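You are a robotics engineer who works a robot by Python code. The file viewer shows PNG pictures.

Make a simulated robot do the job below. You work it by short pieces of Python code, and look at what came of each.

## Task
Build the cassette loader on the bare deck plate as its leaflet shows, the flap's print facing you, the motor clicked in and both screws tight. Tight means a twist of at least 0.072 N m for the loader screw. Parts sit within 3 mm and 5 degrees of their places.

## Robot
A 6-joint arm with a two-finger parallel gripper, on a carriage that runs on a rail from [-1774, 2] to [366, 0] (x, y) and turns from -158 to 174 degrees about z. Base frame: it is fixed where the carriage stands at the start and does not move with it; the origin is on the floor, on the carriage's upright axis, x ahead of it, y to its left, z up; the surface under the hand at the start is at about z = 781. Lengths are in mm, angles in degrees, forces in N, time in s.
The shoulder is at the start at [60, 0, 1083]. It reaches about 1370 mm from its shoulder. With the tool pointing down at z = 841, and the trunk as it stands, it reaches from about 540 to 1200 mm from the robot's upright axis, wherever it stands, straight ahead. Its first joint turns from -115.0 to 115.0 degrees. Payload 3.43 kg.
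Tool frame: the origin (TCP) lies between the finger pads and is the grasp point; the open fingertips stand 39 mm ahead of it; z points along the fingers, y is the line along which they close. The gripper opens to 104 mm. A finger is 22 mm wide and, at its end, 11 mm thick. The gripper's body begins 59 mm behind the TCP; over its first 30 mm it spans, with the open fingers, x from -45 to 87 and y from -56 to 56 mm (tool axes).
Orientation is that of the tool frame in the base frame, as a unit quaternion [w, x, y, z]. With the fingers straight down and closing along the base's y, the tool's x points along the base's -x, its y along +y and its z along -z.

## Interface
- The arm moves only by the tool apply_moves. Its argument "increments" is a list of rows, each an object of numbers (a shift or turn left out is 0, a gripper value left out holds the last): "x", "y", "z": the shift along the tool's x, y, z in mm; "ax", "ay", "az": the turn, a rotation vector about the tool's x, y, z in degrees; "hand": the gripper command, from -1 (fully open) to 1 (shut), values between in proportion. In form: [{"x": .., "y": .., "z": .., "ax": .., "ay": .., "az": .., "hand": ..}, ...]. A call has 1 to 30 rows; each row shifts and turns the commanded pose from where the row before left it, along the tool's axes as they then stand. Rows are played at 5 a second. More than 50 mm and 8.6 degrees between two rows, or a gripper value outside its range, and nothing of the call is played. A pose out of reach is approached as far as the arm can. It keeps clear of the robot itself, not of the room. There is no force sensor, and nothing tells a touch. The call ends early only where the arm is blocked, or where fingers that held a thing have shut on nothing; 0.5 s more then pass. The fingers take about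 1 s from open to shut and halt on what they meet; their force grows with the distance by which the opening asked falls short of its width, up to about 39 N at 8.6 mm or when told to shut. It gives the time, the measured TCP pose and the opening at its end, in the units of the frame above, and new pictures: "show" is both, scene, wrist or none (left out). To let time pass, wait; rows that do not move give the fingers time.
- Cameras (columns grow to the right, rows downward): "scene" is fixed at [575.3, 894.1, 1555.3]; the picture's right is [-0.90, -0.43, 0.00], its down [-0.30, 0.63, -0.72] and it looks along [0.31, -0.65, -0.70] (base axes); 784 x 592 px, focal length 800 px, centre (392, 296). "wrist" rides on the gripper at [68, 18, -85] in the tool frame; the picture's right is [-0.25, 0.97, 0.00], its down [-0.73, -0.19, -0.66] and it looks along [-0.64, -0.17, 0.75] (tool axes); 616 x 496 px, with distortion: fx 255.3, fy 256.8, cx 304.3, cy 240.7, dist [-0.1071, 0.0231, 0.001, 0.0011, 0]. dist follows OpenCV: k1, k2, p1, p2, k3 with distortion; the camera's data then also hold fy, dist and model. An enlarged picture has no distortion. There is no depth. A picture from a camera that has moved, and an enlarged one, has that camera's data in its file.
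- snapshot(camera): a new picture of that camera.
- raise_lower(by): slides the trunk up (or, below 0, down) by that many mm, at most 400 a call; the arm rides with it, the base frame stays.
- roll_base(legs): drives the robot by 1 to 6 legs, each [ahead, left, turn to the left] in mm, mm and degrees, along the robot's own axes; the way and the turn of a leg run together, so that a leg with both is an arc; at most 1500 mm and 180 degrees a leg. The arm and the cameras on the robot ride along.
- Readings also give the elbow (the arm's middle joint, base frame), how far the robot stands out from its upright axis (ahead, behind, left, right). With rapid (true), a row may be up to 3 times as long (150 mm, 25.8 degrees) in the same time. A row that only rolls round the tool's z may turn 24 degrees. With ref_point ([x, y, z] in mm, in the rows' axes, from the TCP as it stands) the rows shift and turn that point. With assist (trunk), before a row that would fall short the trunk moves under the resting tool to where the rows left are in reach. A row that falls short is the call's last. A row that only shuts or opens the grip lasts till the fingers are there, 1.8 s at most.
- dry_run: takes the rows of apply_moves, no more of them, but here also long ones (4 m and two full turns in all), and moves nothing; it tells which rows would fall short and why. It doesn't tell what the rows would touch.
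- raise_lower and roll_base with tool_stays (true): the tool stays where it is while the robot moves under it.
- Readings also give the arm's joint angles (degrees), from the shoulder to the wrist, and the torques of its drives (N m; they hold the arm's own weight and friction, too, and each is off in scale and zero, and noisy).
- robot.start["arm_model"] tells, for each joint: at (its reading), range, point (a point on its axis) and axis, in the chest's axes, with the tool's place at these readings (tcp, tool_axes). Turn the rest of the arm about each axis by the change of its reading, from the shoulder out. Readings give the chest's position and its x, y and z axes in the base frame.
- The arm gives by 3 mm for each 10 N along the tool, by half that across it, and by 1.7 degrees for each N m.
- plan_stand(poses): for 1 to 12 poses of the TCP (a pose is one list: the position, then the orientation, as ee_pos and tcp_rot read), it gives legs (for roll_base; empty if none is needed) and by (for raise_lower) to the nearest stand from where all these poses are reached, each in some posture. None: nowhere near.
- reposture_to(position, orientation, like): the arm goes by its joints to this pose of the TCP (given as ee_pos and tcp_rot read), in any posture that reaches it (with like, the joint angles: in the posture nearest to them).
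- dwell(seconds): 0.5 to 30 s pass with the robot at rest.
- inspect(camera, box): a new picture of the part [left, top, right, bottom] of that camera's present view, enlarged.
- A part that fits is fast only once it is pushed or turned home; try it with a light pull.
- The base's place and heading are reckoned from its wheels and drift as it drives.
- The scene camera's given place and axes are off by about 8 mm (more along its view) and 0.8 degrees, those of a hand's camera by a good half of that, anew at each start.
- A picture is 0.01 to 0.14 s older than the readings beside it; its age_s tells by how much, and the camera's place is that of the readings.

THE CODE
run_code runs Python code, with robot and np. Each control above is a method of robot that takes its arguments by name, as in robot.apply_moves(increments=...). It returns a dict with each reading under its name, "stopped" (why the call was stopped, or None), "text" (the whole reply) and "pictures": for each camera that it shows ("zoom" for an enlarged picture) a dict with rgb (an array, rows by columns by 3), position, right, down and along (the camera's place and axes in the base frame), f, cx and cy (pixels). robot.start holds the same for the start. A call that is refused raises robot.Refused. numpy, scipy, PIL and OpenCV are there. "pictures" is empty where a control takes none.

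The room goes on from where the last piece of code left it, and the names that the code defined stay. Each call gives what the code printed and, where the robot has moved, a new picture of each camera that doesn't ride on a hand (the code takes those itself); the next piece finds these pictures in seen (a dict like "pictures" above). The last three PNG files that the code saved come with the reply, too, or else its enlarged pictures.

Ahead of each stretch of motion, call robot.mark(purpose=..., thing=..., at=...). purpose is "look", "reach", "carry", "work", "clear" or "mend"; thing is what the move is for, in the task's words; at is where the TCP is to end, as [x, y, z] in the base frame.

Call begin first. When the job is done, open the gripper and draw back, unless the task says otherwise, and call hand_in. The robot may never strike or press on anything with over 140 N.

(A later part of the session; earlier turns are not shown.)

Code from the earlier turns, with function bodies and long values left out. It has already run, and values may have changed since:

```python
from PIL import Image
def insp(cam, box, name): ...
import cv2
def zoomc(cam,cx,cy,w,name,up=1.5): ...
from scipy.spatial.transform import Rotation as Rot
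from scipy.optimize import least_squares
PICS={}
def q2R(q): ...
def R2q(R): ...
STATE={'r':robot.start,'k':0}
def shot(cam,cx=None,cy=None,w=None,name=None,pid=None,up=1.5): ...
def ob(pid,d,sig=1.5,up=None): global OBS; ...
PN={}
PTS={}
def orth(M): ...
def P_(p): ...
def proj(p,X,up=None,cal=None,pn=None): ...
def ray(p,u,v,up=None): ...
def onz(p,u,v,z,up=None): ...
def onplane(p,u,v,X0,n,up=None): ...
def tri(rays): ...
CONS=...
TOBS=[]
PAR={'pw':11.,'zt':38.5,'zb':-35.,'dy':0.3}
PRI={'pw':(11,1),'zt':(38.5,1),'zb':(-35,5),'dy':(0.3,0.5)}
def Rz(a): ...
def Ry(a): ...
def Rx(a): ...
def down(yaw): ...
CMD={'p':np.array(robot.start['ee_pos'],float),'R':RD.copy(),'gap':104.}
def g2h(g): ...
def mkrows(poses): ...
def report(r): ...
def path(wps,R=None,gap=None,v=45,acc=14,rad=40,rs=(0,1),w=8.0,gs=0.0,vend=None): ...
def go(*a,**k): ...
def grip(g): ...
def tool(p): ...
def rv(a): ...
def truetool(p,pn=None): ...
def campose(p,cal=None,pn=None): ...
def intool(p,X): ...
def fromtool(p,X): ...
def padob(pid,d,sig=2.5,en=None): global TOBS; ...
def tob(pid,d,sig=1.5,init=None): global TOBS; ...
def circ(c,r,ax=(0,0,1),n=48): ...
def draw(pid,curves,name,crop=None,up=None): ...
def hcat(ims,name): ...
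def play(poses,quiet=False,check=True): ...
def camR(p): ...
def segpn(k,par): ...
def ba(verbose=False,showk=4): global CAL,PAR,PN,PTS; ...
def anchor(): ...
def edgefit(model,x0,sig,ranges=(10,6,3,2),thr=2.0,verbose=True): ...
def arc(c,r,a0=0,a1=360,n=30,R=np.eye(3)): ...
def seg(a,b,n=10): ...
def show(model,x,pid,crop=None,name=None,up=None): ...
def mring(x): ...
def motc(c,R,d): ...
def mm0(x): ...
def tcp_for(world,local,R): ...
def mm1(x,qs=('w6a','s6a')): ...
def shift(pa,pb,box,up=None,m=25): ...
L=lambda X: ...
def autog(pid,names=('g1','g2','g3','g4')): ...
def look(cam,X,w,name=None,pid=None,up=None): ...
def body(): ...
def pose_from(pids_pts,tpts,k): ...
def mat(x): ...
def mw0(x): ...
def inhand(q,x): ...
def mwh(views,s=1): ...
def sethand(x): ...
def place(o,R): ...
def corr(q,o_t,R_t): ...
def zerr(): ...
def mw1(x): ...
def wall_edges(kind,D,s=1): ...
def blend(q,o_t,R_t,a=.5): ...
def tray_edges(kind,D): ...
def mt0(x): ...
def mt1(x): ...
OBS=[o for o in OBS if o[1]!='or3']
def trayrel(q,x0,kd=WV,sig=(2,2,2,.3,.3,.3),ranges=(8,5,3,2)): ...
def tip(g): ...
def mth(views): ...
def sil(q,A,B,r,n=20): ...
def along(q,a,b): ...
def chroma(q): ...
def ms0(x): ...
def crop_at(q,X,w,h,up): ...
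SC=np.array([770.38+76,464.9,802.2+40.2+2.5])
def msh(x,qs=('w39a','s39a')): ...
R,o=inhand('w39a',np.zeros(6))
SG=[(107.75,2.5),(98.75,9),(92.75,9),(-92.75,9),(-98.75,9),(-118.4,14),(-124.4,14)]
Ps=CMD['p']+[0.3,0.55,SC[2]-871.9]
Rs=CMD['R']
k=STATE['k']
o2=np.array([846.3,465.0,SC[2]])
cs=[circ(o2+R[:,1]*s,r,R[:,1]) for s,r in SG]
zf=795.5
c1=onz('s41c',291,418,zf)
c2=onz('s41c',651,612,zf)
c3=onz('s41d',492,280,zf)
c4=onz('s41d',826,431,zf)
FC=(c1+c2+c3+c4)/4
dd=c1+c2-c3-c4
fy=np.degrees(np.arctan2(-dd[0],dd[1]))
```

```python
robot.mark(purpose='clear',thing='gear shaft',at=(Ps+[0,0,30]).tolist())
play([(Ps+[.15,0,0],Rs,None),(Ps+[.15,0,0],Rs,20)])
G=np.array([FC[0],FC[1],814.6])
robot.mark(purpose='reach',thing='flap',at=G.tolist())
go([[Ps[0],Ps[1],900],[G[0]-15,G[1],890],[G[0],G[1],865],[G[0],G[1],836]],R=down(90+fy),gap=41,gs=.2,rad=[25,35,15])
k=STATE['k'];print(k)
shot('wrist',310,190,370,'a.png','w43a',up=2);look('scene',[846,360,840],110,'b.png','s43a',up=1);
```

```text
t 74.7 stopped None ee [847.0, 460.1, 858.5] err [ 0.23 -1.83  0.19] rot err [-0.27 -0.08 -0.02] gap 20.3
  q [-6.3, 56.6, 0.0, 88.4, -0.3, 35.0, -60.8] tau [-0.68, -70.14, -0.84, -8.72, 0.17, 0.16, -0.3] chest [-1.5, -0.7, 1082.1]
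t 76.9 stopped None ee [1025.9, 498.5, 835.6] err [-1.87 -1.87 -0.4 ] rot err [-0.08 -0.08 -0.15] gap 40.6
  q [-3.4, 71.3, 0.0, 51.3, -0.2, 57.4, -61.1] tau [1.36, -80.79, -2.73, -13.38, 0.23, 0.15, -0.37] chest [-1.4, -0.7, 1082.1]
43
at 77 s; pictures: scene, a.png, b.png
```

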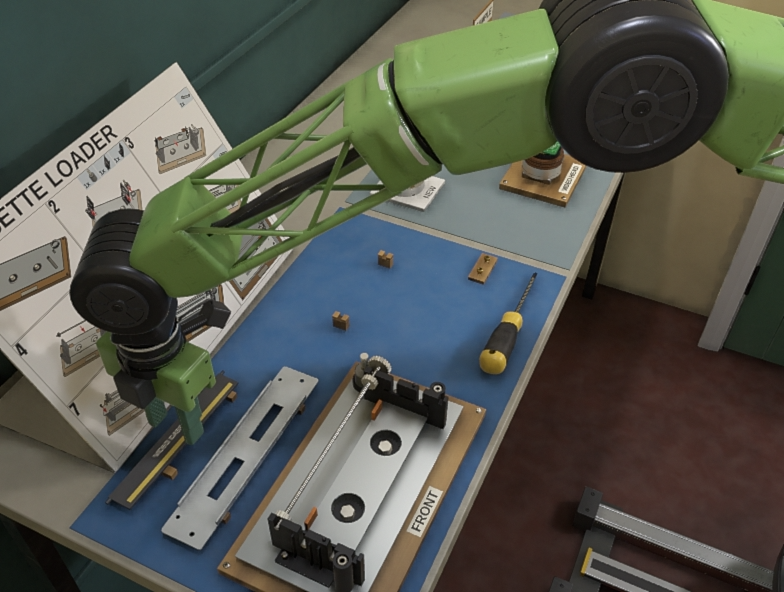

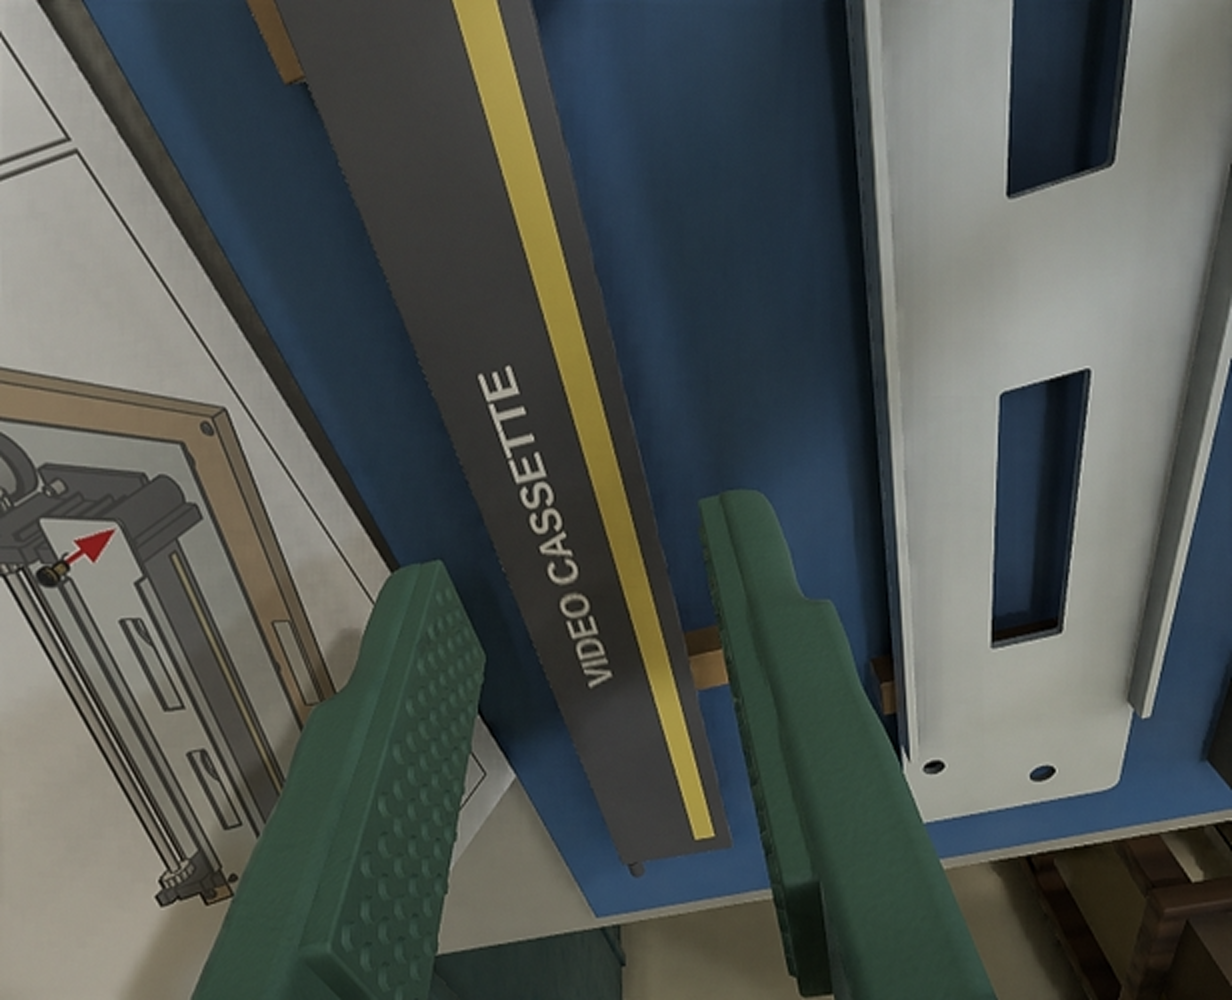

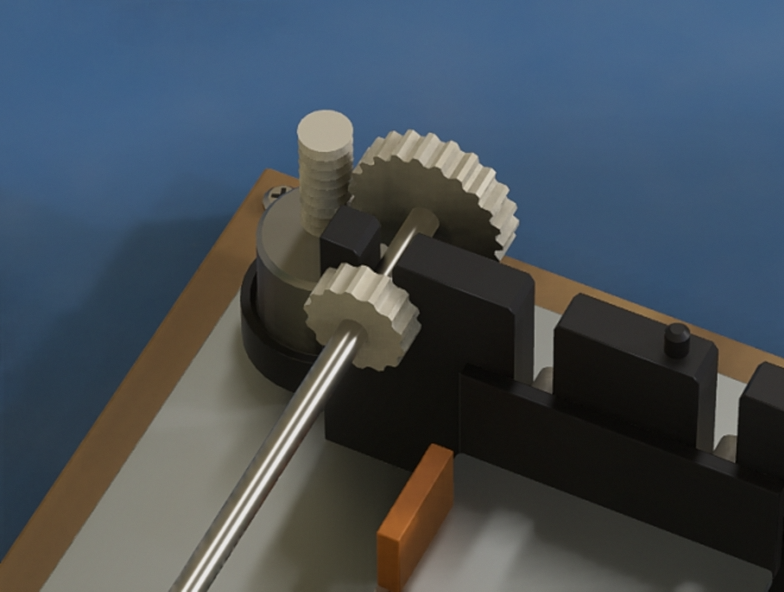

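```python
ob('w43a',dict(flY1=(696,840),flY2=(716,837),flC=(731,848),tpLR=(933,766),tpLF=(1042,773),ts3=(999,391),ts4=(1092,367),flH=(622,863)),1.3)
ob('s41c',dict(flY1=(606,473),flY2=(666,506),flC=(651,612),flH=(291,418)),2)
ba(['fl']);anchor()
def flap_edges(kind,D):
    hw,hl,ya,yb,yl,t=D
    E={'yaR':seg([ya,-66,t],[ya,-16,t],16),'ybR':seg([yb,-66,t],[yb,-16,t],16),'yaL':seg([ya,22,t],[ya,88,t],16),'ybL':seg([yb,22,t],[yb,88,t],16),
       'yeL':seg([ya-.7,yl,t],[yb+.7,yl,t],5),'yeR':seg([ya-.7,-yl,t],[yb+.7,-yl,t],5),'hR':seg([hw,-66,t],[hw,-16,t],12),'hL':seg([hw,55,t],[hw,95,t],12),
       'eR':seg([-hw+1,-hl,t],[hw-6,-hl,t],10),'eL':seg([-hw+1,hl,t],[hw-6,hl,t],10),'yaRR':seg([ya,-90,t],[ya,-68,t],10),'ybRR':seg([yb,-90,t],[yb,-68,t],10),'yaLL':seg([ya,68,t],[ya,90,t],10),'ybLL':seg([yb,68,t],[yb,90,t],10),'fR':seg([-hw,-66,t],[-hw,-16,t],12)}
    return [E[k] for k in kind.split()]
def mf0(x):
    R=Rz(x[3]);return [(q,e@R.T+x[:3]) for q,kd in(('w43a','yaR ybR yaL ybL yeL hR hL eL fR'),('s41c','yaLL ybLL yeL hL'),('s41d','yaRR ybRR yeR eR'),('w41a','yaR ybR yaL ybL')) for e in flap_edges(kd,np.r_[x[4:],1.5])]
xf=edgefit(lambda x:[c for c in mf0(x) if c[0]!='w41a'],[*FC[:2],794,fy,15,98.1,-5.6,-10.6,91.9],[2,2,1,1,.5,.5,.5,.5,.5],ranges=(6,4,3,2));FD=np.r_[xf[4:],1.5]
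d=xf[:3]-truetool('w43a')[1];print(d)
G=np.array([CMD['p'][0]+d[0],CMD['p'][1]+d[1],xf[2]+20.6]);Rg=down(90+xf[3])
go([G+[0,0,12],G],R=Rg,v=12,acc=5,rad=8)
r=grip(0);assert 28<r['finger_gap']<32
robot.mark(purpose='carry',thing='flap',at=[739.,465.,841.])
play([(G+[0,0,h],Rg,None) for h in (2,7,15)])
k=STATE['k'];print(k)
HAND={'o':np.array([0,0,20.6]),'R':down(90).T}
def mfh(views):
    def m(x):
        out=[]
        for q,kd in views:
            R,o=inhand(q,x);out+=[(q,e@R.T+o) for e in flap_edges(kd,FD)]
        return out
    return m
shot('wrist',310,190,370,None,'w46a',up=2);look('scene',[1030,590,808],90,None,'s46c');look('scene',[1025,410,808],90,None,'s46d')
m=mfh([('w46a','yaR ybR yaL hR hL fR'),('s46c','yaLL ybLL yeL hL'),('s46d','yaRR ybRR yeR')]);x=edgefit(m,np.zeros(6),[1]*6,ranges=(8,5,3,2));sethand(x)
hcat([show(m,np.zeros(6),'w46a',(200,0,850,1000),up=2)[::1,::1][:940],show(m,np.zeros(6),'s46c',(300,150,800,700)),show(m,np.zeros(6),'s46d',(500,200,900,700))],'a.png')
```

```text
cost 136.2 dof 474
scene [-0.94 -5.27  5.59 -0.32  0.46 -0.23] [1.38 1.29 1.42 0.06 0.07 0.08]
wrist [ 2.29 -3.32  4.94  0.55  0.24  0.1 ] [0.14 0.65 0.76 0.07 0.06 0.05]
{'pw': 10.74, 'zt': 38.11, 'zb': -31.29, 'dy': 0.83, 'e50': -9.69, 'e38': -11.96, 'Sx': 0.02, 'Sy': 0.14, 'Sz': -0.02, 'Sa': -0.0, 'Sb': 0.0, 'Sc': -0.01, 'e24': -14.53, 'e63': -7.77}
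 pn 34 [ 0.04 -0.64  0.09  0.   -0.02  0.06]
 pn 36 [0.14 0.05 0.07 0.02 0.02 0.09]
 pn 39 [-0.28 -0.72 -0.17  0.1  -0.08  0.09]
 pn 43 [-0.76 -0.39  0.28 -0.05  0.08 -0.07]
  outlier w1 (1, 1, 'zb') [[-0.66  2.97]]
  outlier w4a (1, -1, 'zt') [[-3.12 -0.24]]
  outlier w4a (1, 1, 'zt') [[ 3.2  -2.37]]
flY1 [1026.33  592.64  795.46] [0.92 0.73 1.17]
flY2 [1021.26  592.93  795.5 ] [0.92 0.73 1.17]
flC [1017.93  599.06  794.66] [0.93 0.74 1.17]
flH [1047.63  597.77  794.44] [0.96 0.76 1.21]
edgefit [1028.45  500.31  793.54   -2.47   14.95   98.14   -5.72  -10.89   92.06] sd [0.05 0.04 0.06 0.01 0.05 0.04 0.05 0.05 0.03] med px 0.2 n 193
[  1.4    0.2  -42.71]
t 78.1 stopped None ee [1028.2, 497.7, 814.9] err [-1.01 -3.    0.76] rot err [-0.08 -0.08 -0.12] gap 40.6
  q [-3.4, 72.7, 0.0, 50.6, -0.2, 56.6, -61.2] tau [-0.77, -80.99, -0.58, -12.39, 0.15, 0.28, -0.47] chest [-1.5, -0.7, 1082.2]
t 78.8 stopped None ee [1028.2, 497.7, 814.8] err [-1.01 -3.    0.66] rot err [-0.08 -0.08 -0.12] gap 29.8
  q [-3.4, 72.7, 0.0, 50.6, -0.2, 56.6, -61.2] tau [-0.74, -81.65, -1.05, -13.88, 0.16, 0.15, -0.32] chest [-1.5, -0.7, 1082.1]
t 79.8 stopped None ee [1029.3, 498.3, 829.1] err [ 0.09 -2.4  -0.04] rot err [-0.08 -0.08 -0.12] gap 29.8
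  q [-3.4, 71.9, 0.0, 50.8, -0.2, 57.3, -61.2] tau [0.08, -80.86, -2.1, -14.5, 0.11, 0.34, -0.39] chest [-1.5, -0.8, 1082.1]
46
edgefit [ 0.16 -1.21 -1.85 -0.18 -0.23 -0.1 ] sd [0.05 0.06 0.09 0.05 0.16 0.03] med px 0.25 n 152
at 80 s; pictures: scene, a.png
```

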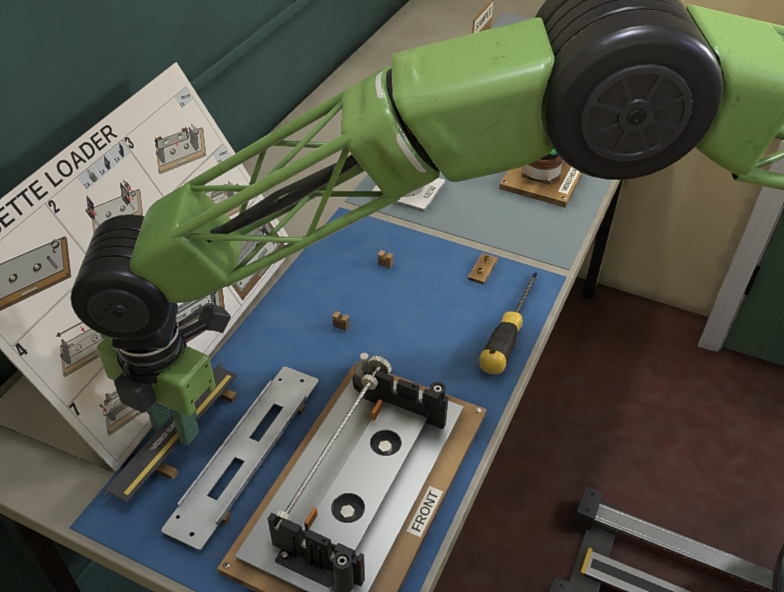

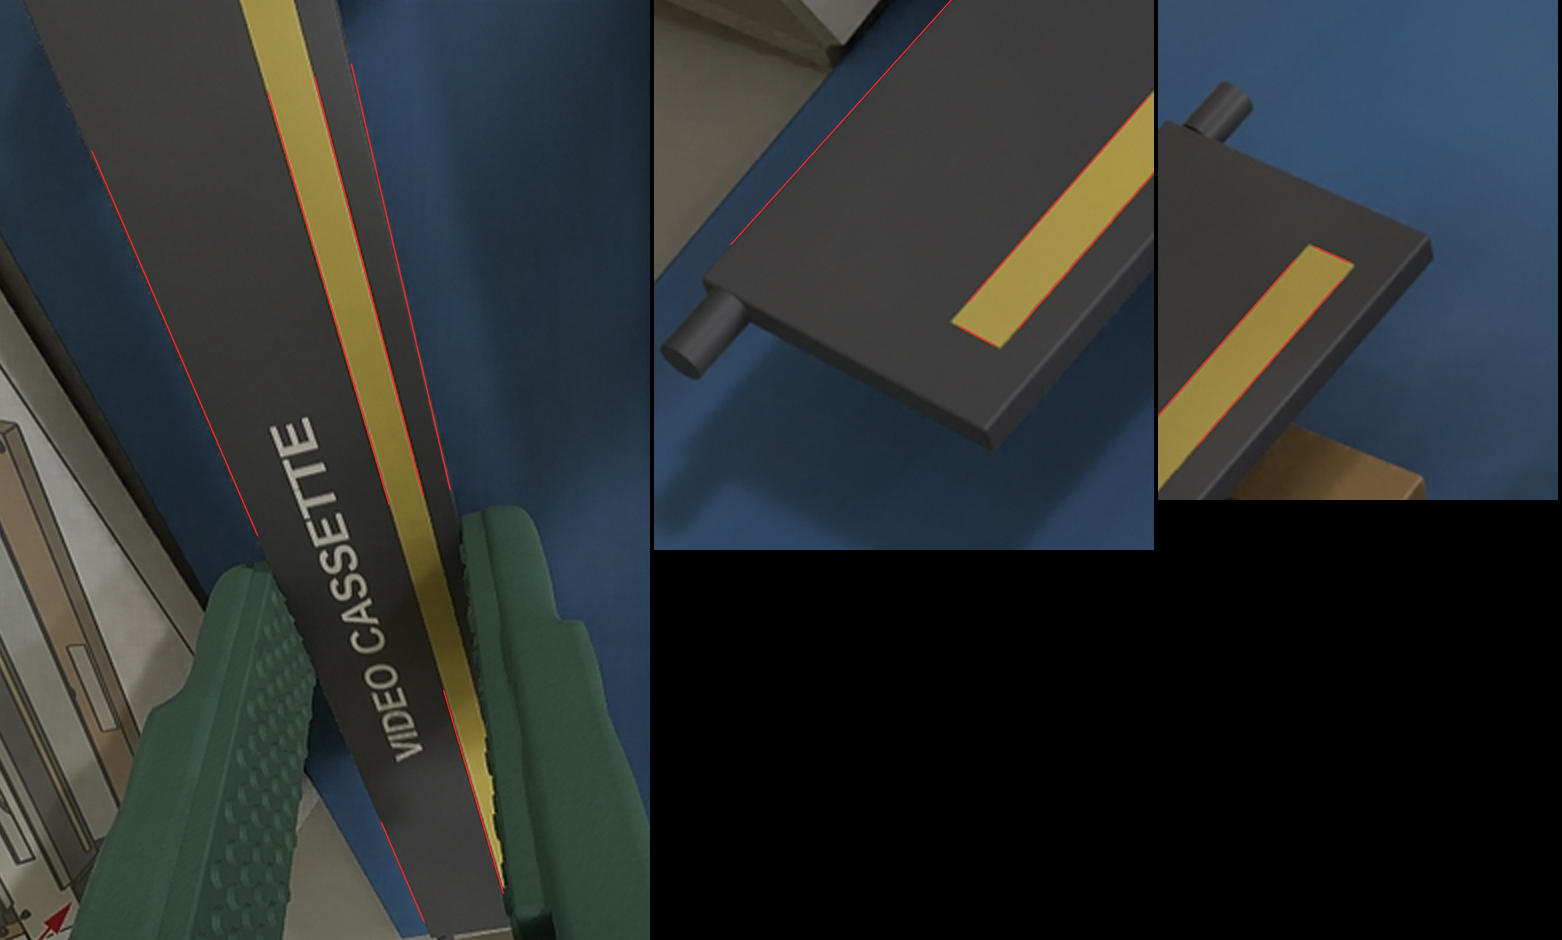

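```python
m=mfh([('w46a','yaR ybR yaL hR hL fR eL')]);x=edgefit(m,np.zeros(6),[1,1,1,.3,.3,.3],ranges=(3,2));sethand(x);print(HAND['o'])
TILT=75;RF=Ry(-TILT);HZ=802.2+43.3+2
HG=np.array([770.38-9,465.0,HZ])
def flap_origin(H): return H-RF@[12,0,0]
Pt,Rt=place(flap_origin(HG+[0,0,40]),RF);print(Pt)
ps=path([[G[0]-10,G[1],935],[Pt[0],Pt[1],935],Pt],R=Rt,rs=(.2,.9),rad=[55,30],v=30,acc=8,w=5)
print(len(ps),robot.dry_run(increments=mkrows(ps+[(Pt-[0,0,41],Rt,None),(Pt-[0,0,41]-Rt[:,2]*16,Rt,None)]))['text'])
play(ps)
k=STATE['k'];print(k)
shot('wrist',310,190,400,'a.png','w47a',up=2);look('scene',[765,560,865],110,None,'s47c');look('scene',[765,370,865],110,None,'s47d')
hcat([draw(q,[],None,(250,100,950,800)) for q in('s47c','s47d')],'b.png')
```

```text
edgefit [-0.28  0.37  1.52  0.18 -0.09  0.18] sd [0.06 0.83 0.27 0.22 0.33 0.06] med px 0.1 n 100
[ 0.84  0.13 20.93]
[738.12 465.84 881.57]
25 every row is in reach
t 85.4 stopped None ee [737.1, 464.2, 880.5] err [-1.02 -1.64 -1.07] rot err [0.04 0.08 0.01] gap 29.8
  q [-20.2, 58.9, 0.0, 122.7, -137.5, 75.9, 91.2] tau [0.17, -64.11, -0.55, -0.13, 0.14, 1.58, -0.32] chest [-1.5, -0.7, 1082.1]
47
at 85 s; pictures: scene, a.png, b.png
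```

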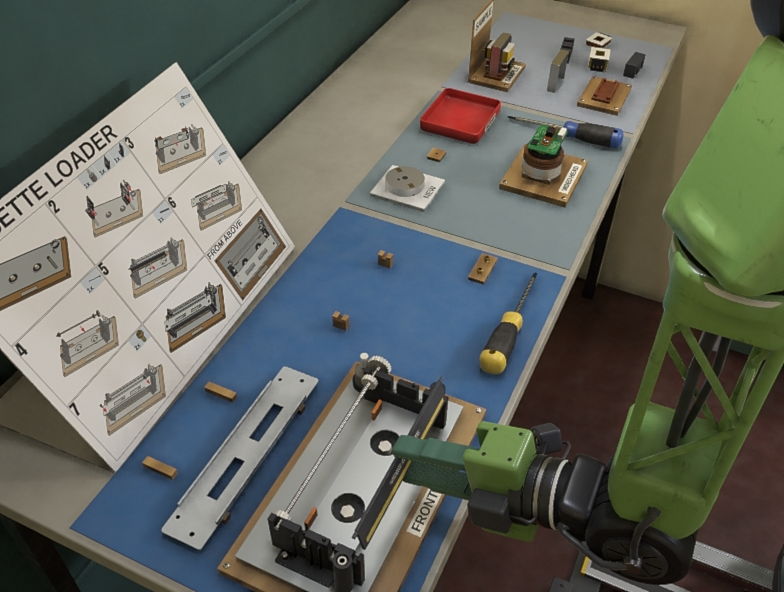

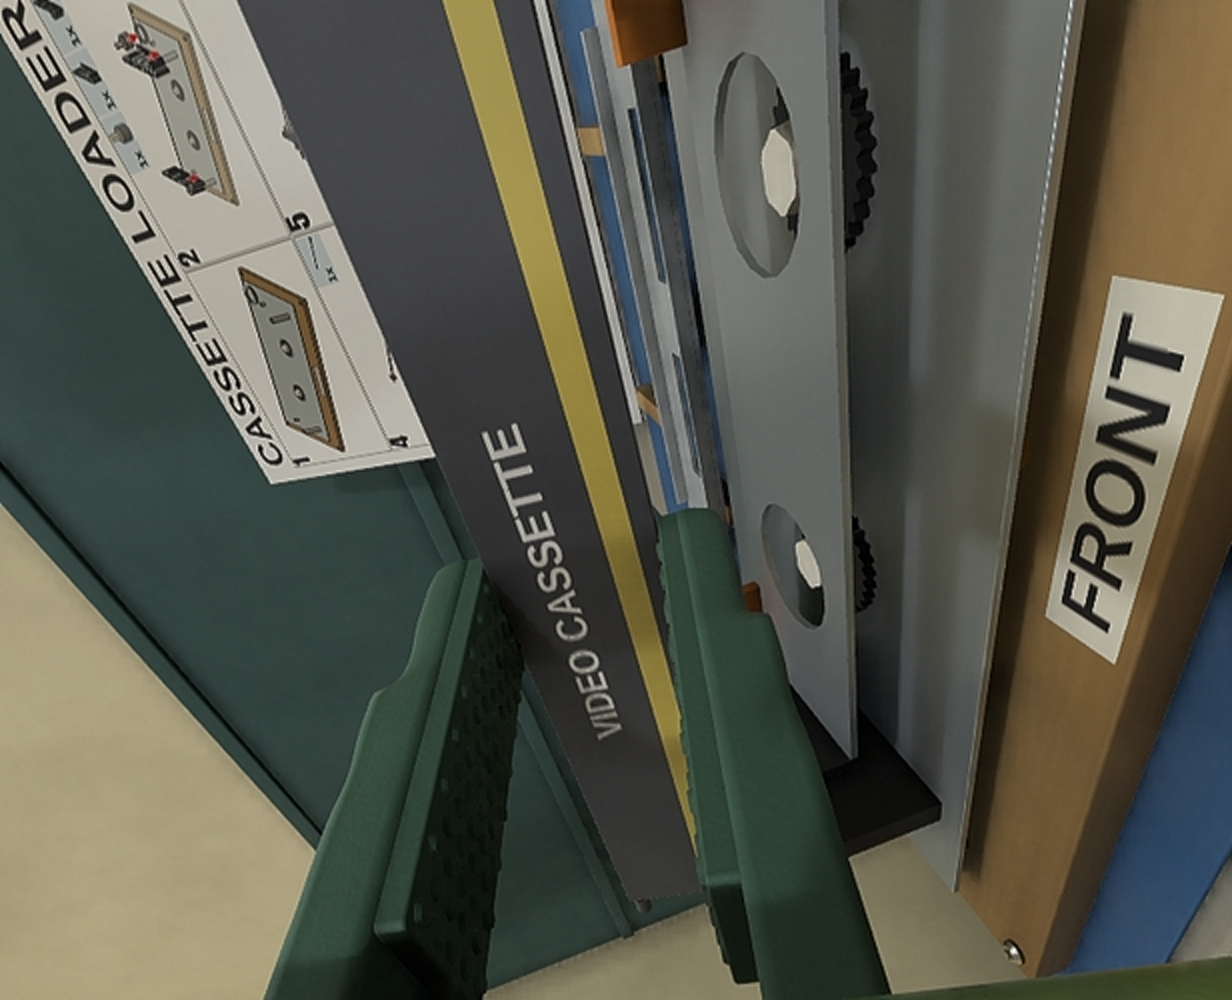

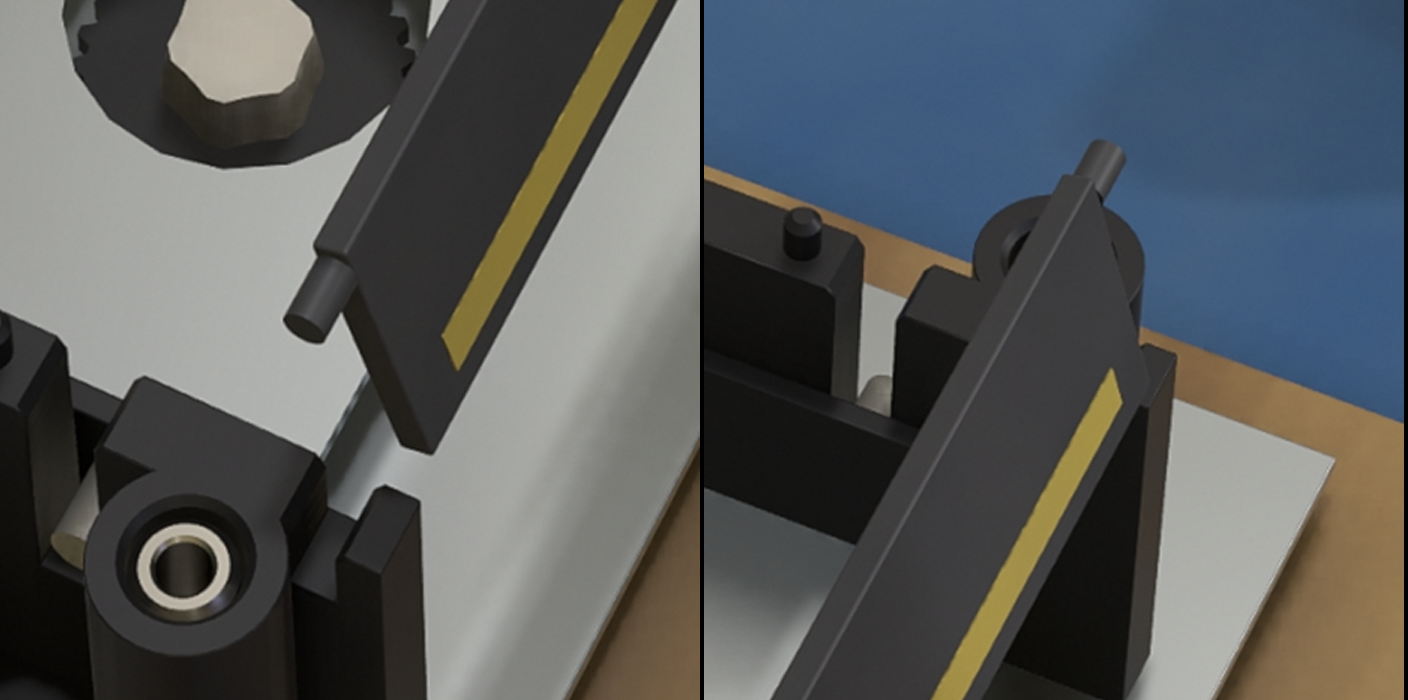

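```python
ob('w47a',dict(lbRR=(1113,275),lbFR=(1223,295),lbFL=(1115,664),lbRL=(1045,617),plFL=(955,891),bsFL=(1009,953),reelR=(779,170),reelL=(808,561)),1.4)
for i in range(1,5):
    for a,s in zip('xyz',(1,-1,1)): PAR['gm%d'%i+a]=s*PAR['g%d'%i+a];PRI['gm%d'%i+a]=(s*PAR['g%d'%i+a],5)
CONS.append(lambda D,p:np.array([p['gm%d'%i+a]-s*p['g%d'%i+a] for i in range(1,5) for a,s in zip('xyz',(1,-1,1))])/.05)
look('scene',CMD['p']+CMD['R']@[0,-57,-93],130,None,'s47g');autog('s47g',('gm1','gm2','gm3','gm4'))
ba(['post','pl']);anchor()
m=mfh([('w47a','yaR ybR yaL hR hL'),('s47c','yaLL ybLL yeL'),('s47d','yaRR ybRR yeR')]);x=edgefit(m,np.zeros(6),[1]*6,ranges=(6,4,3,2));sethand(x)
R,o=inhand('w47a',np.zeros(6));print('pins',o+R@[12,101,0],o+R@[12,-101,0],'centre',o,np.degrees(Rot.from_matrix(R@RF.T).as_rotvec()))
zt=PTS['postL'][2]+.6
print('left slot top',onz('s26c',943,507,zt),onz('s26c',1003,534,zt),'right slot top',onz('s26b',886,433,zt),onz('s26b',934,454,zt),'right slot bottom',onplane('s26b',889,480,[0,365.1,0],[0,1,0]),onplane('s26b',923,492,[0,365.1,0],[0,1,0]))
print('pin ends px',proj('s47c',o+R@[12,104.3,0],1.5)-[250,100],proj('s47d',o+R@[12,-104.3,0],1.5)-[250-704,100])
```

```text
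s47g body screws {'gm1': (-7.3, -0.5), 'gm2': (-7.8, -0.8), 'gm3': (-6.7, -0.6), 'gm4': (-7.3, -0.5)}
cost 140.3 dof 510
scene [-0.79 -4.86  5.97 -0.31  0.46 -0.21] [1.36 1.03 1.28 0.05 0.07 0.08]
wrist [ 2.28 -3.6   5.16  0.51  0.25  0.11] [0.14 0.34 0.4  0.06 0.06 0.04]
{'pw': 10.74, 'zt': 38.38, 'zb': -30.99, 'dy': 0.83, 'e50': -9.69, 'e38': -11.95, 'Sx': 0.06, 'Sy': 0.02, 'Sz': 0.0, 'Sa': -0.01, 'Sb': 0.0, 'Sc': -0.0, 'e24': -14.51, 'e63': -7.76}
 pn 36 [0.14 0.03 0.04 0.01 0.02 0.09]
 pn 39 [-0.29 -0.79 -0.14  0.09 -0.08  0.08]
 pn 43 [-0.79 -0.43  0.34 -0.05  0.08 -0.07]
 pn 47 [ 0.22  0.39 -0.11 -0.01  0.01  0.18]
  outlier w1 (1, 1, 'zb') [[-0.69  3.07]]
  outlier w4a (1, -1, 'zt') [[-3.14 -0.26]]
  outlier w4a (1, 1, 'zt') [[ 3.19 -2.38]]
postR [770.44 351.75 853.7 ] [0.53 0.53 0.68]
plFR [746.41 323.94 801.97] [0.52 0.52 0.66]
postL [770.33 579.63 853.71] [0.8  0.66 0.68]
plRR [884.   323.87 801.98] [0.54 0.5  0.66]
plFL [746.71 599.36 801.98] [0.85 0.69 0.66]
plRL [884.28 599.27 801.99] [0.87 0.67 0.66]
edgefit [-0.04  0.67 -0.34 -0.08  1.4  -0.04] sd [0.03 0.06 0.06 0.02 0.43 0.04] med px 0.27 n 128
pins [762.11 567.14 887.16] [762.42 365.14 887.16] centre [758.88 466.13 875.65] [0.   1.41 0.09]
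left slot top [765.01 565.39 854.31] [758.   565.39 854.31] right slot top [764.2  365.41 854.31] [757.66 365.84 854.31] right slot bottom [763.44 365.1  845.09] [758.92 365.1  845.24]
pin ends px [306.67 327.  ] [1107.67  155.52]
at 85 s; pictures: 322_zoom.png
```

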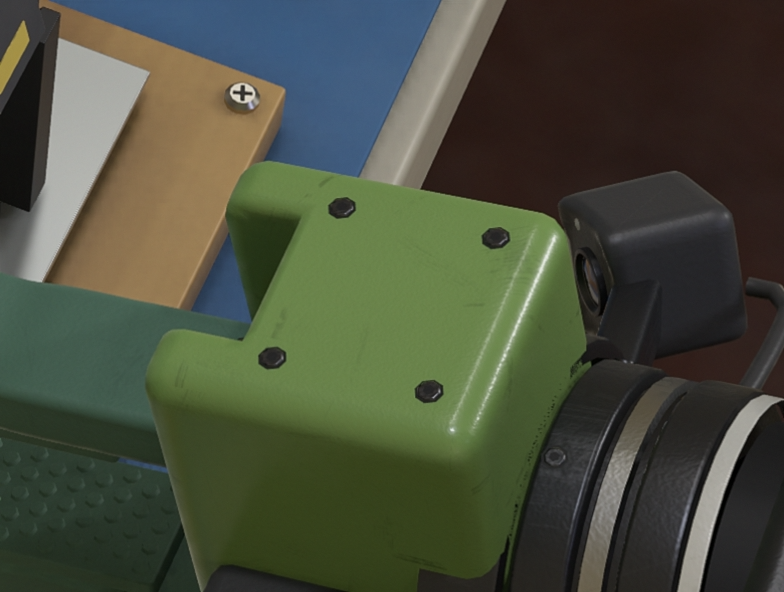

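```python
Ps=CMD['p']+[-.85,-.55,-40.0];Rs=CMD['R']
play([(Ps+[0,0,h],Rs,None) for h in (38.5,36,33,29,24,19,14.5,11.5,10)])
k=STATE['k'];print(k)
look('scene',[765,565,855],80,None,'s48c');look('scene',[765,365,855],80,None,'s48d');look('scene',CMD['p']+CMD['R']@[0,-57,-93],130,None,'s48g')
PN[k]=PN[47].copy();autog('s48g',('gm1','gm2','gm3','gm4'))
R,o=inhand('s48c',np.zeros(6))
cs=[circ(o+R@[12,s,0],2,R[:,1]) for s in(104.3,-104.3)]
hcat([draw(q,cs,None,(350,200,850,700)) for q in('s48c','s48d')],'a.png')
```

```text
t 87.7 stopped None ee [737.6, 462.7, 852.5] err [ 0.26 -2.61  0.96] rot err [0.05 0.08 0.01] gap 29.8
  q [-20.1, 61.5, 0.0, 122.0, -137.9, 77.2, 92.5] tau [-0.2, -65.14, -0.81, 0.98, 0.29, 1.53, -0.36] chest [-1.5, -0.7, 1082.1]
48
s48g body screws {'gm1': (-0.8, -17.4), 'gm2': (-0.9, -16.5), 'gm3': (-1.0, -17.2), 'gm4': (-1.0, -16.3)}
at 88 s; pictures: scene, a.png
```

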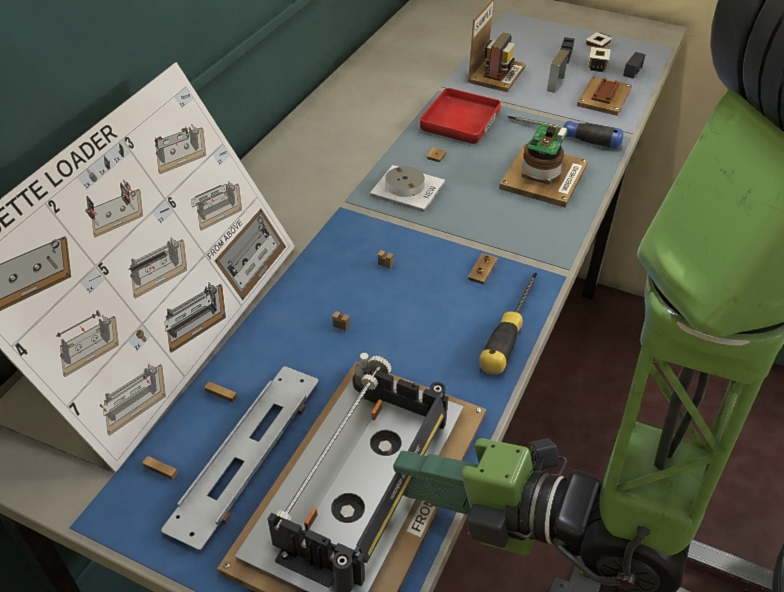

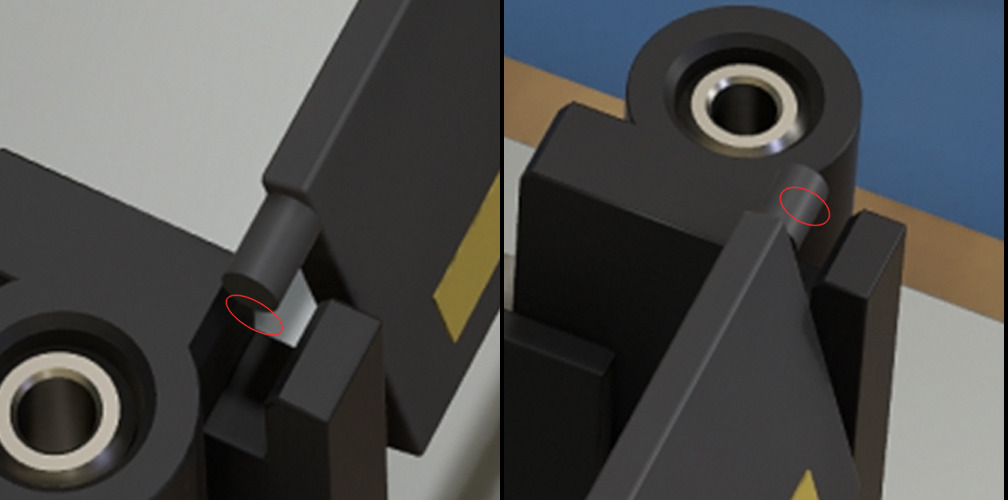

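```python
shot('wrist',460,200,300,None,'w48a',up=2)
def refine_corner(q,names,rad=7):
    p=PICS[q];g=cv2.cvtColor(p['rgb'],cv2.COLOR_RGB2GRAY);return g
def label_obs(q,ranges=(10,6,3,2)):
    L=[PTS[n] for n in('lbRR','lbFR','lbFL','lbRL')]
    def m(x):
        P=[L[i]+[x[2*i],x[2*i+1],0]+[x[8],x[9],0] for i in range(4)]
        return [(q,seg(P[i]*.93+P[(i+1)%4]*.07,P[i]*.07+P[(i+1)%4]*.93,12 if i%2==0 else 30)) for i in range(4)]
    p=dict(PICS[q]);f=p['rgb'].astype(float)+6;c=np.clip((f[...,0]-f[...,2])/(f[...,2]+f[...,0])*500,0,255);keep=PICS[q];p['rgb']=np.repeat(c[...,None],3,2).astype(np.uint8);PICS[q]=p
    x=edgefit(m,np.zeros(10),[.3]*8+[3,3],ranges=ranges,verbose=False);PICS[q]=keep
    x=edgefit(m,x,[1]*8+[1,1],ranges=(1.5,),verbose=False)
    ob(q,{n:tuple(proj(q,L[i]+[x[2*i]+x[8],x[2*i+1]+x[9],0],keep['up'])) for i,n in enumerate(('lbRR','lbFR','lbFL','lbRL'))},1.)
label_obs('w48a')
im=draw('w48a',[PTS[n] for n in('reelR','reelL','plFL','bsFL')],None)
for o_ in OBS:
    if o_[0]=='w48a': cv2.circle(im,(int(o_[2]*2),int(o_[3]*2)),4,(0,255,0),1)
Image.fromarray(im).save('a.png');print([(n,proj('w48a',PTS[n],2)) for n in('reelR','reelL','plFL','bsFL')])
```

```text
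[('reelR', array([20.11, 91.86])), ('reelL', array([118.13, 588.59])), ('plFL', array([ 320.67, 1021.26])), ('bsFL', array([ 390.07, 1104.39]))]
at 88 s; pictures: a.png
```

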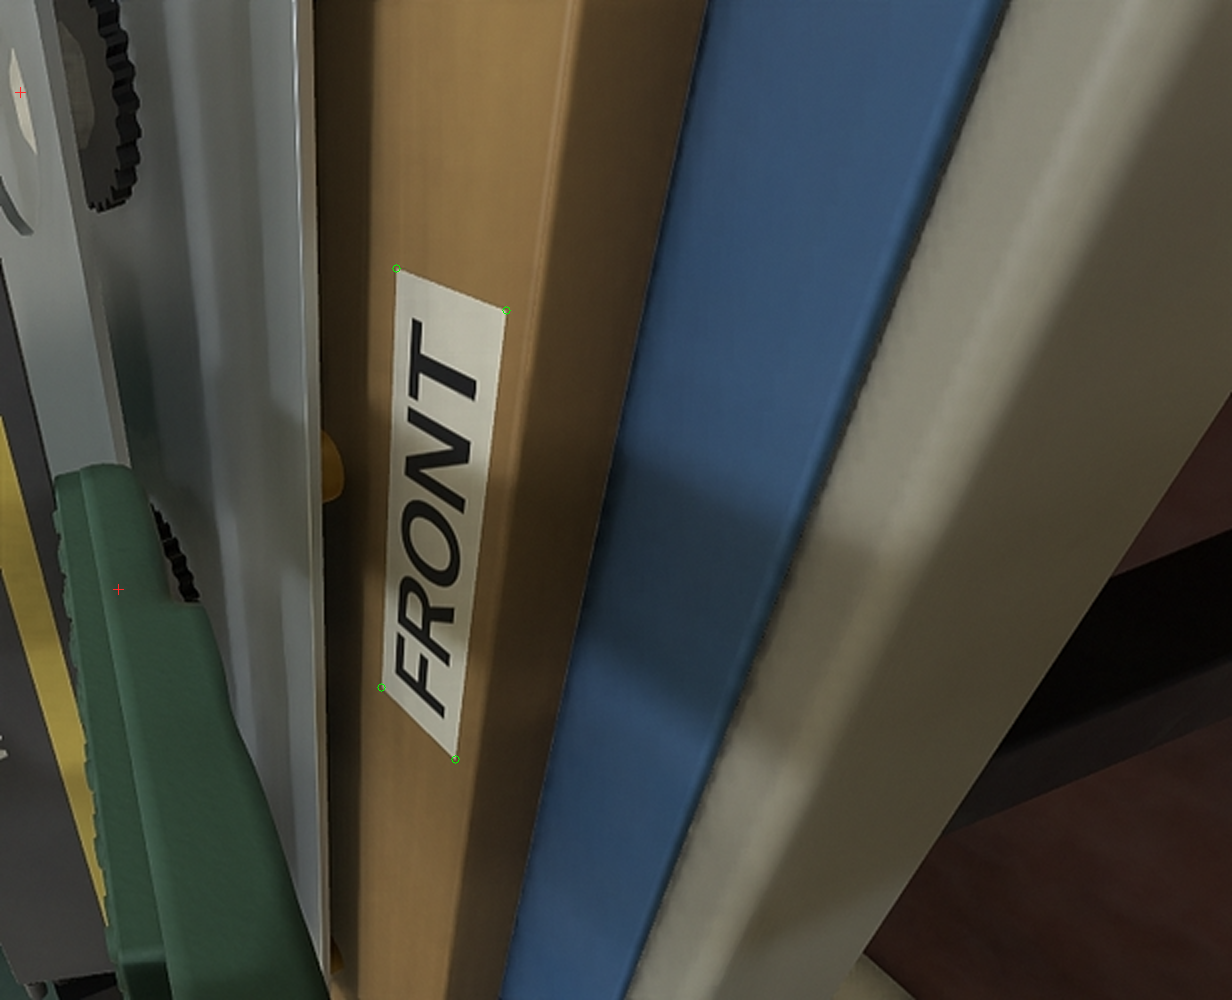

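```python
def locate(k=None,sig=(1.2,.15)):
    k=STATE['k'] if k is None else k
    O=[o for o in OBS if PICS[o[0]]['k']==k and PICS[o[0]]['cam']=='wrist' and o[1] in PTS];T=[o for o in TOBS if PICS[o[0]]['k']==k and PICS[o[0]]['cam']=='scene']
    def f(n):
        pn={k:n};r=[(proj(o[0],PTS[o[1]],None,None,pn)-o[2:4])/o[4] for o in O]
        for o in T:
            R,t=truetool(o[0],pn);r.append((proj(o[0],t+R@o[2](PAR,PICS[o[0]]))-o[3:5])/o[5])
        return np.r_[np.ravel(r),n/np.repeat(sig,3)]
    s=least_squares(f,np.zeros(6),loss='soft_l1',f_scale=2.5);PN[k]=s.x
    print('pose off',k,s.x,'sd',np.sqrt(np.diag(np.linalg.pinv(s.jac.T@s.jac)))[:3],'cost',round(s.cost,1),'n',len(O),len(T))
    return s.x
ob('w48a',dict(reelR=(22,101)),3)
locate()
R,o=inhand('w48a',np.zeros(6));print('pins',o+R@[12,101,0],o+R@[12,-101,0],'centre',o)
print(proj('s48c',o+R@[12,104.3,0],1.5)-[350,200],proj('s48d',o+R@[12,-104.3,0],1.5)-[350-504,200])
```

```text
pose off 48 [ 0.78 -0.83  0.76  0.03  0.08  0.13] sd [0.11 0.07 0.13] cost 6.1 n 5 4
pins [761.9  565.35 858.07] [762.06 363.35 857.92] centre [758.58 464.35 846.49]
[253.3  287.26] [805.38 185.69]
at 88 s; pictures: none, as the robot has not moved
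```

```python
Ps=CMD['p']+[-.55,.8,-10.8]
play([(Ps+[0,0,h],Rs,None) for h in (10,8.5,7,5,3,1.2,0)])
k=STATE['k'];print(k)
shot('wrist',460,200,300,None,'w49a',up=2);label_obs('w49a')
look('scene',[765,565,850],80,None,'s49c');look('scene',[765,365,850],80,None,'s49d');look('scene',CMD['p']+CMD['R']@[0,-57,-93],130,None,'s49g')
autog('s49g',('gm1','gm2','gm3','gm4'));locate()
R,o=inhand('s49c',np.zeros(6));print('pins',o+R@[12,101,0],o+R@[12,-101,0])
cs=[circ(o+R@[12,s,0],2,R[:,1]) for s in(104.3,-104.3)]
hcat([draw(q,cs,None,(350,200,850,700)) for q in('s49c','s49d')]+[draw('w49a',[],None,(0,350,420,850))],'a.png')
```

```text
t 89.3 stopped None ee [735.0, 464.7, 840.5] err [-1.79 -1.41 -0.24] rot err [-0.06 -0.03  0.03] gap 29.8
  q [-20.3, 62.5, 0.0, 121.5, -137.8, 77.6, 92.9] tau [-0.23, -65.47, -1.01, 0.41, 0.15, 1.52, -0.42] chest [-1.5, -0.7, 1082.1]
49
s49g body screws {'gm1': (-2.5, -8.3), 'gm2': (-3.0, -8.3), 'gm3': (-3.0, -7.9), 'gm4': (-3.5, -7.7)}
pose off 49 [0.4  0.22 1.2  0.01 0.03 0.11] sd [0.12 0.08 0.11] cost 4.3 n 4 4
pins [761.01 567.19 847.7 ] [761.09 365.19 847.61]
at 89 s; pictures: scene, a.png
```

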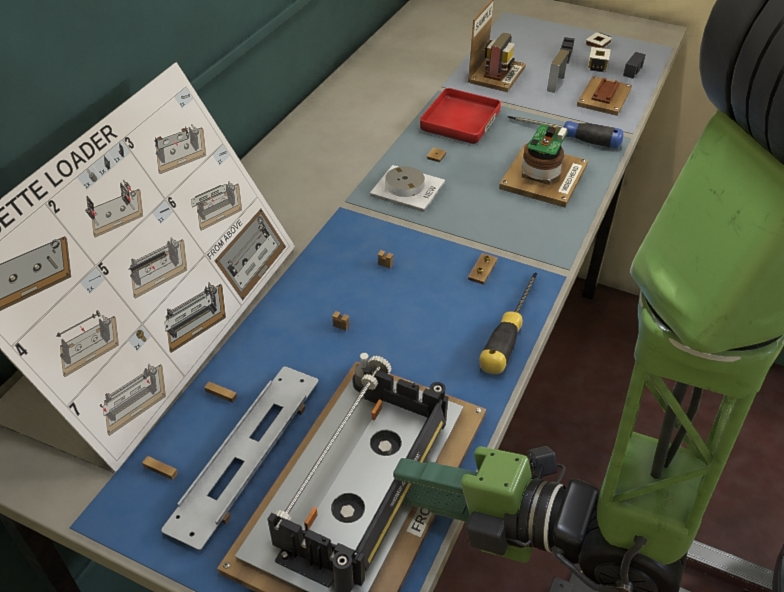

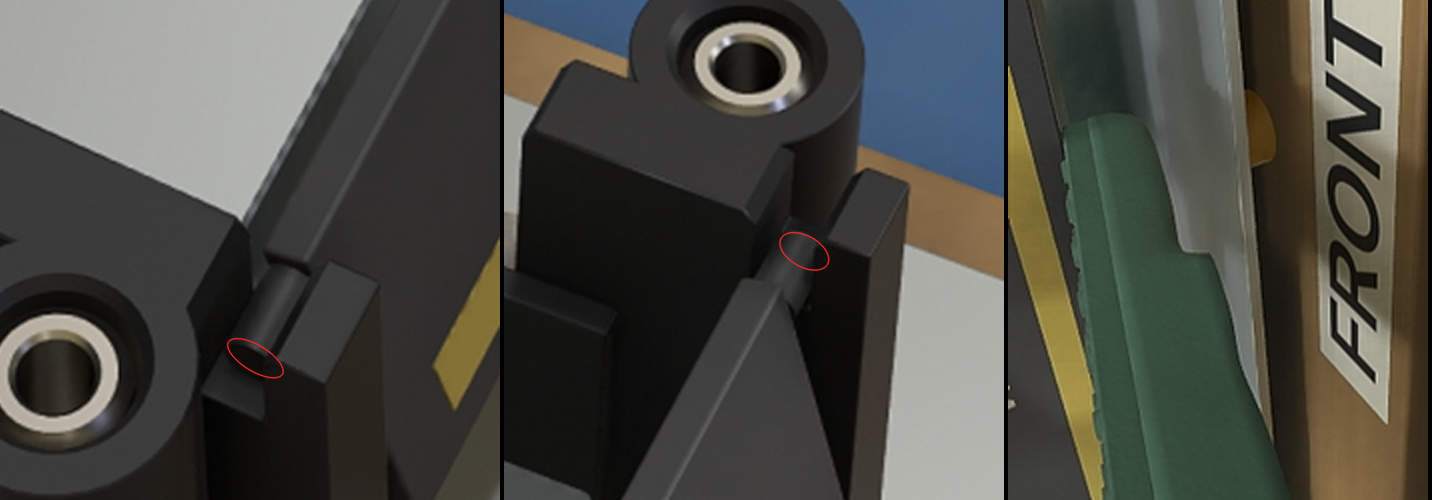

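```python
f1=tri([ray('s0f',598,752),ray('w43a',1152,715)]);f2=tri([ray('s0f',418,664),ray('w43a',909,762)]);print(f1,f2)
for n in('tpLF','tpLR','tpRF','tpRR'): print(n,PTS[n])
print('edges',onz('s0f',1030,150,793.6),onz('s0f',870,80,793.6),onz('s0f',975,70,793.6),onz('s0f',435,828,793.6),'blocks',onz('s0f',978,238,791),onz('s0f',640,735,791))
xc=(f1[0][0]+f2[0][0])/2;wd=f2[0][0]-f1[0][0];print(xc,wd);assert 45<wd<55
G=np.array([xc,(PTS['tpLF'][1]+PTS['tpRF'][1])/2,817.5])
robot.mark(purpose='clear',thing='flap',at=(Ps-Rs[:,2]*16).tolist())
P2=Ps+[0,-.4,-.3]
play([(P2,Rs,None),(P2,Rs,37),(P2,Rs,37),(P2-Rs[:,2]*4,Rs,37),(P2-Rs[:,2]*11,Rs,37),(P2-Rs[:,2]*17,Rs,37)])
look('scene',[765,465,845],260,'b.png','s50a',up=1)
ps=path([CMD['p']+[0,-6,105],[G[0]-30,G[1],935],[G[0],G[1],880],[G[0],G[1],842]],R=down(90),gap=62,gs=.3,rs=(.17,.85),rad=[35,40,15],v=34,acc=10,w=6)
robot.mark(purpose='reach',thing='top plate',at=G.tolist())
play(ps)
k=STATE['k'];print(k)
shot('wrist',310,190,380,'a.png','w51a',up=2);
```

```text
(array([922.49, 574.93, 798.67]), [0.12505068554159388, 0.12505068554213158]) (array([973.34, 574.12, 799.01]), [0.01859333388201848, 0.018593333882058513])
tpLF [941.33 594.47 793.41]
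tpLR [966.45 584.35 793.33]
tpRF [941.13 366.6  793.27]
tpRR [966.26 376.59 793.23]
edges [922.   373.63 793.6 ] [973.16 371.32 793.6 ] [949.21 355.84 793.6 ] [947.27 604.92 793.6 ] blocks [920.98 403.53 791.  ] [919.52 563.76 791.  ]
947.9141323569053 50.847574463399724
t 91.0 stopped None ee [720.2, 462.6, 844.7] err [-0.19 -3.11 -0.23] rot err [0.02 0.14 0.19] gap 36.9
  q [-21.2, 62.1, 0.0, 123.3, -137.1, 78.5, 93.9] tau [0.31, -64.4, -0.6, 0.62, 0.32, 1.88, -0.44] chest [-1.5, -0.7, 1082.1]
t 96.5 stopped None ee [947.5, 478.3, 842.9] err [-0.41 -2.23  0.9 ] rot err [ 0.49 -0.16 -0.08] gap 61.5
  q [-4.3, 63.7, 0.0, 70.6, 0.2, 45.4, -63.1] tau [-1.54, -77.89, -1.74, -11.69, -0.07, 0.44, -0.21] chest [-1.4, -0.7, 1082.1]
51
at 97 s; pictures: scene, b.png, a.png
```

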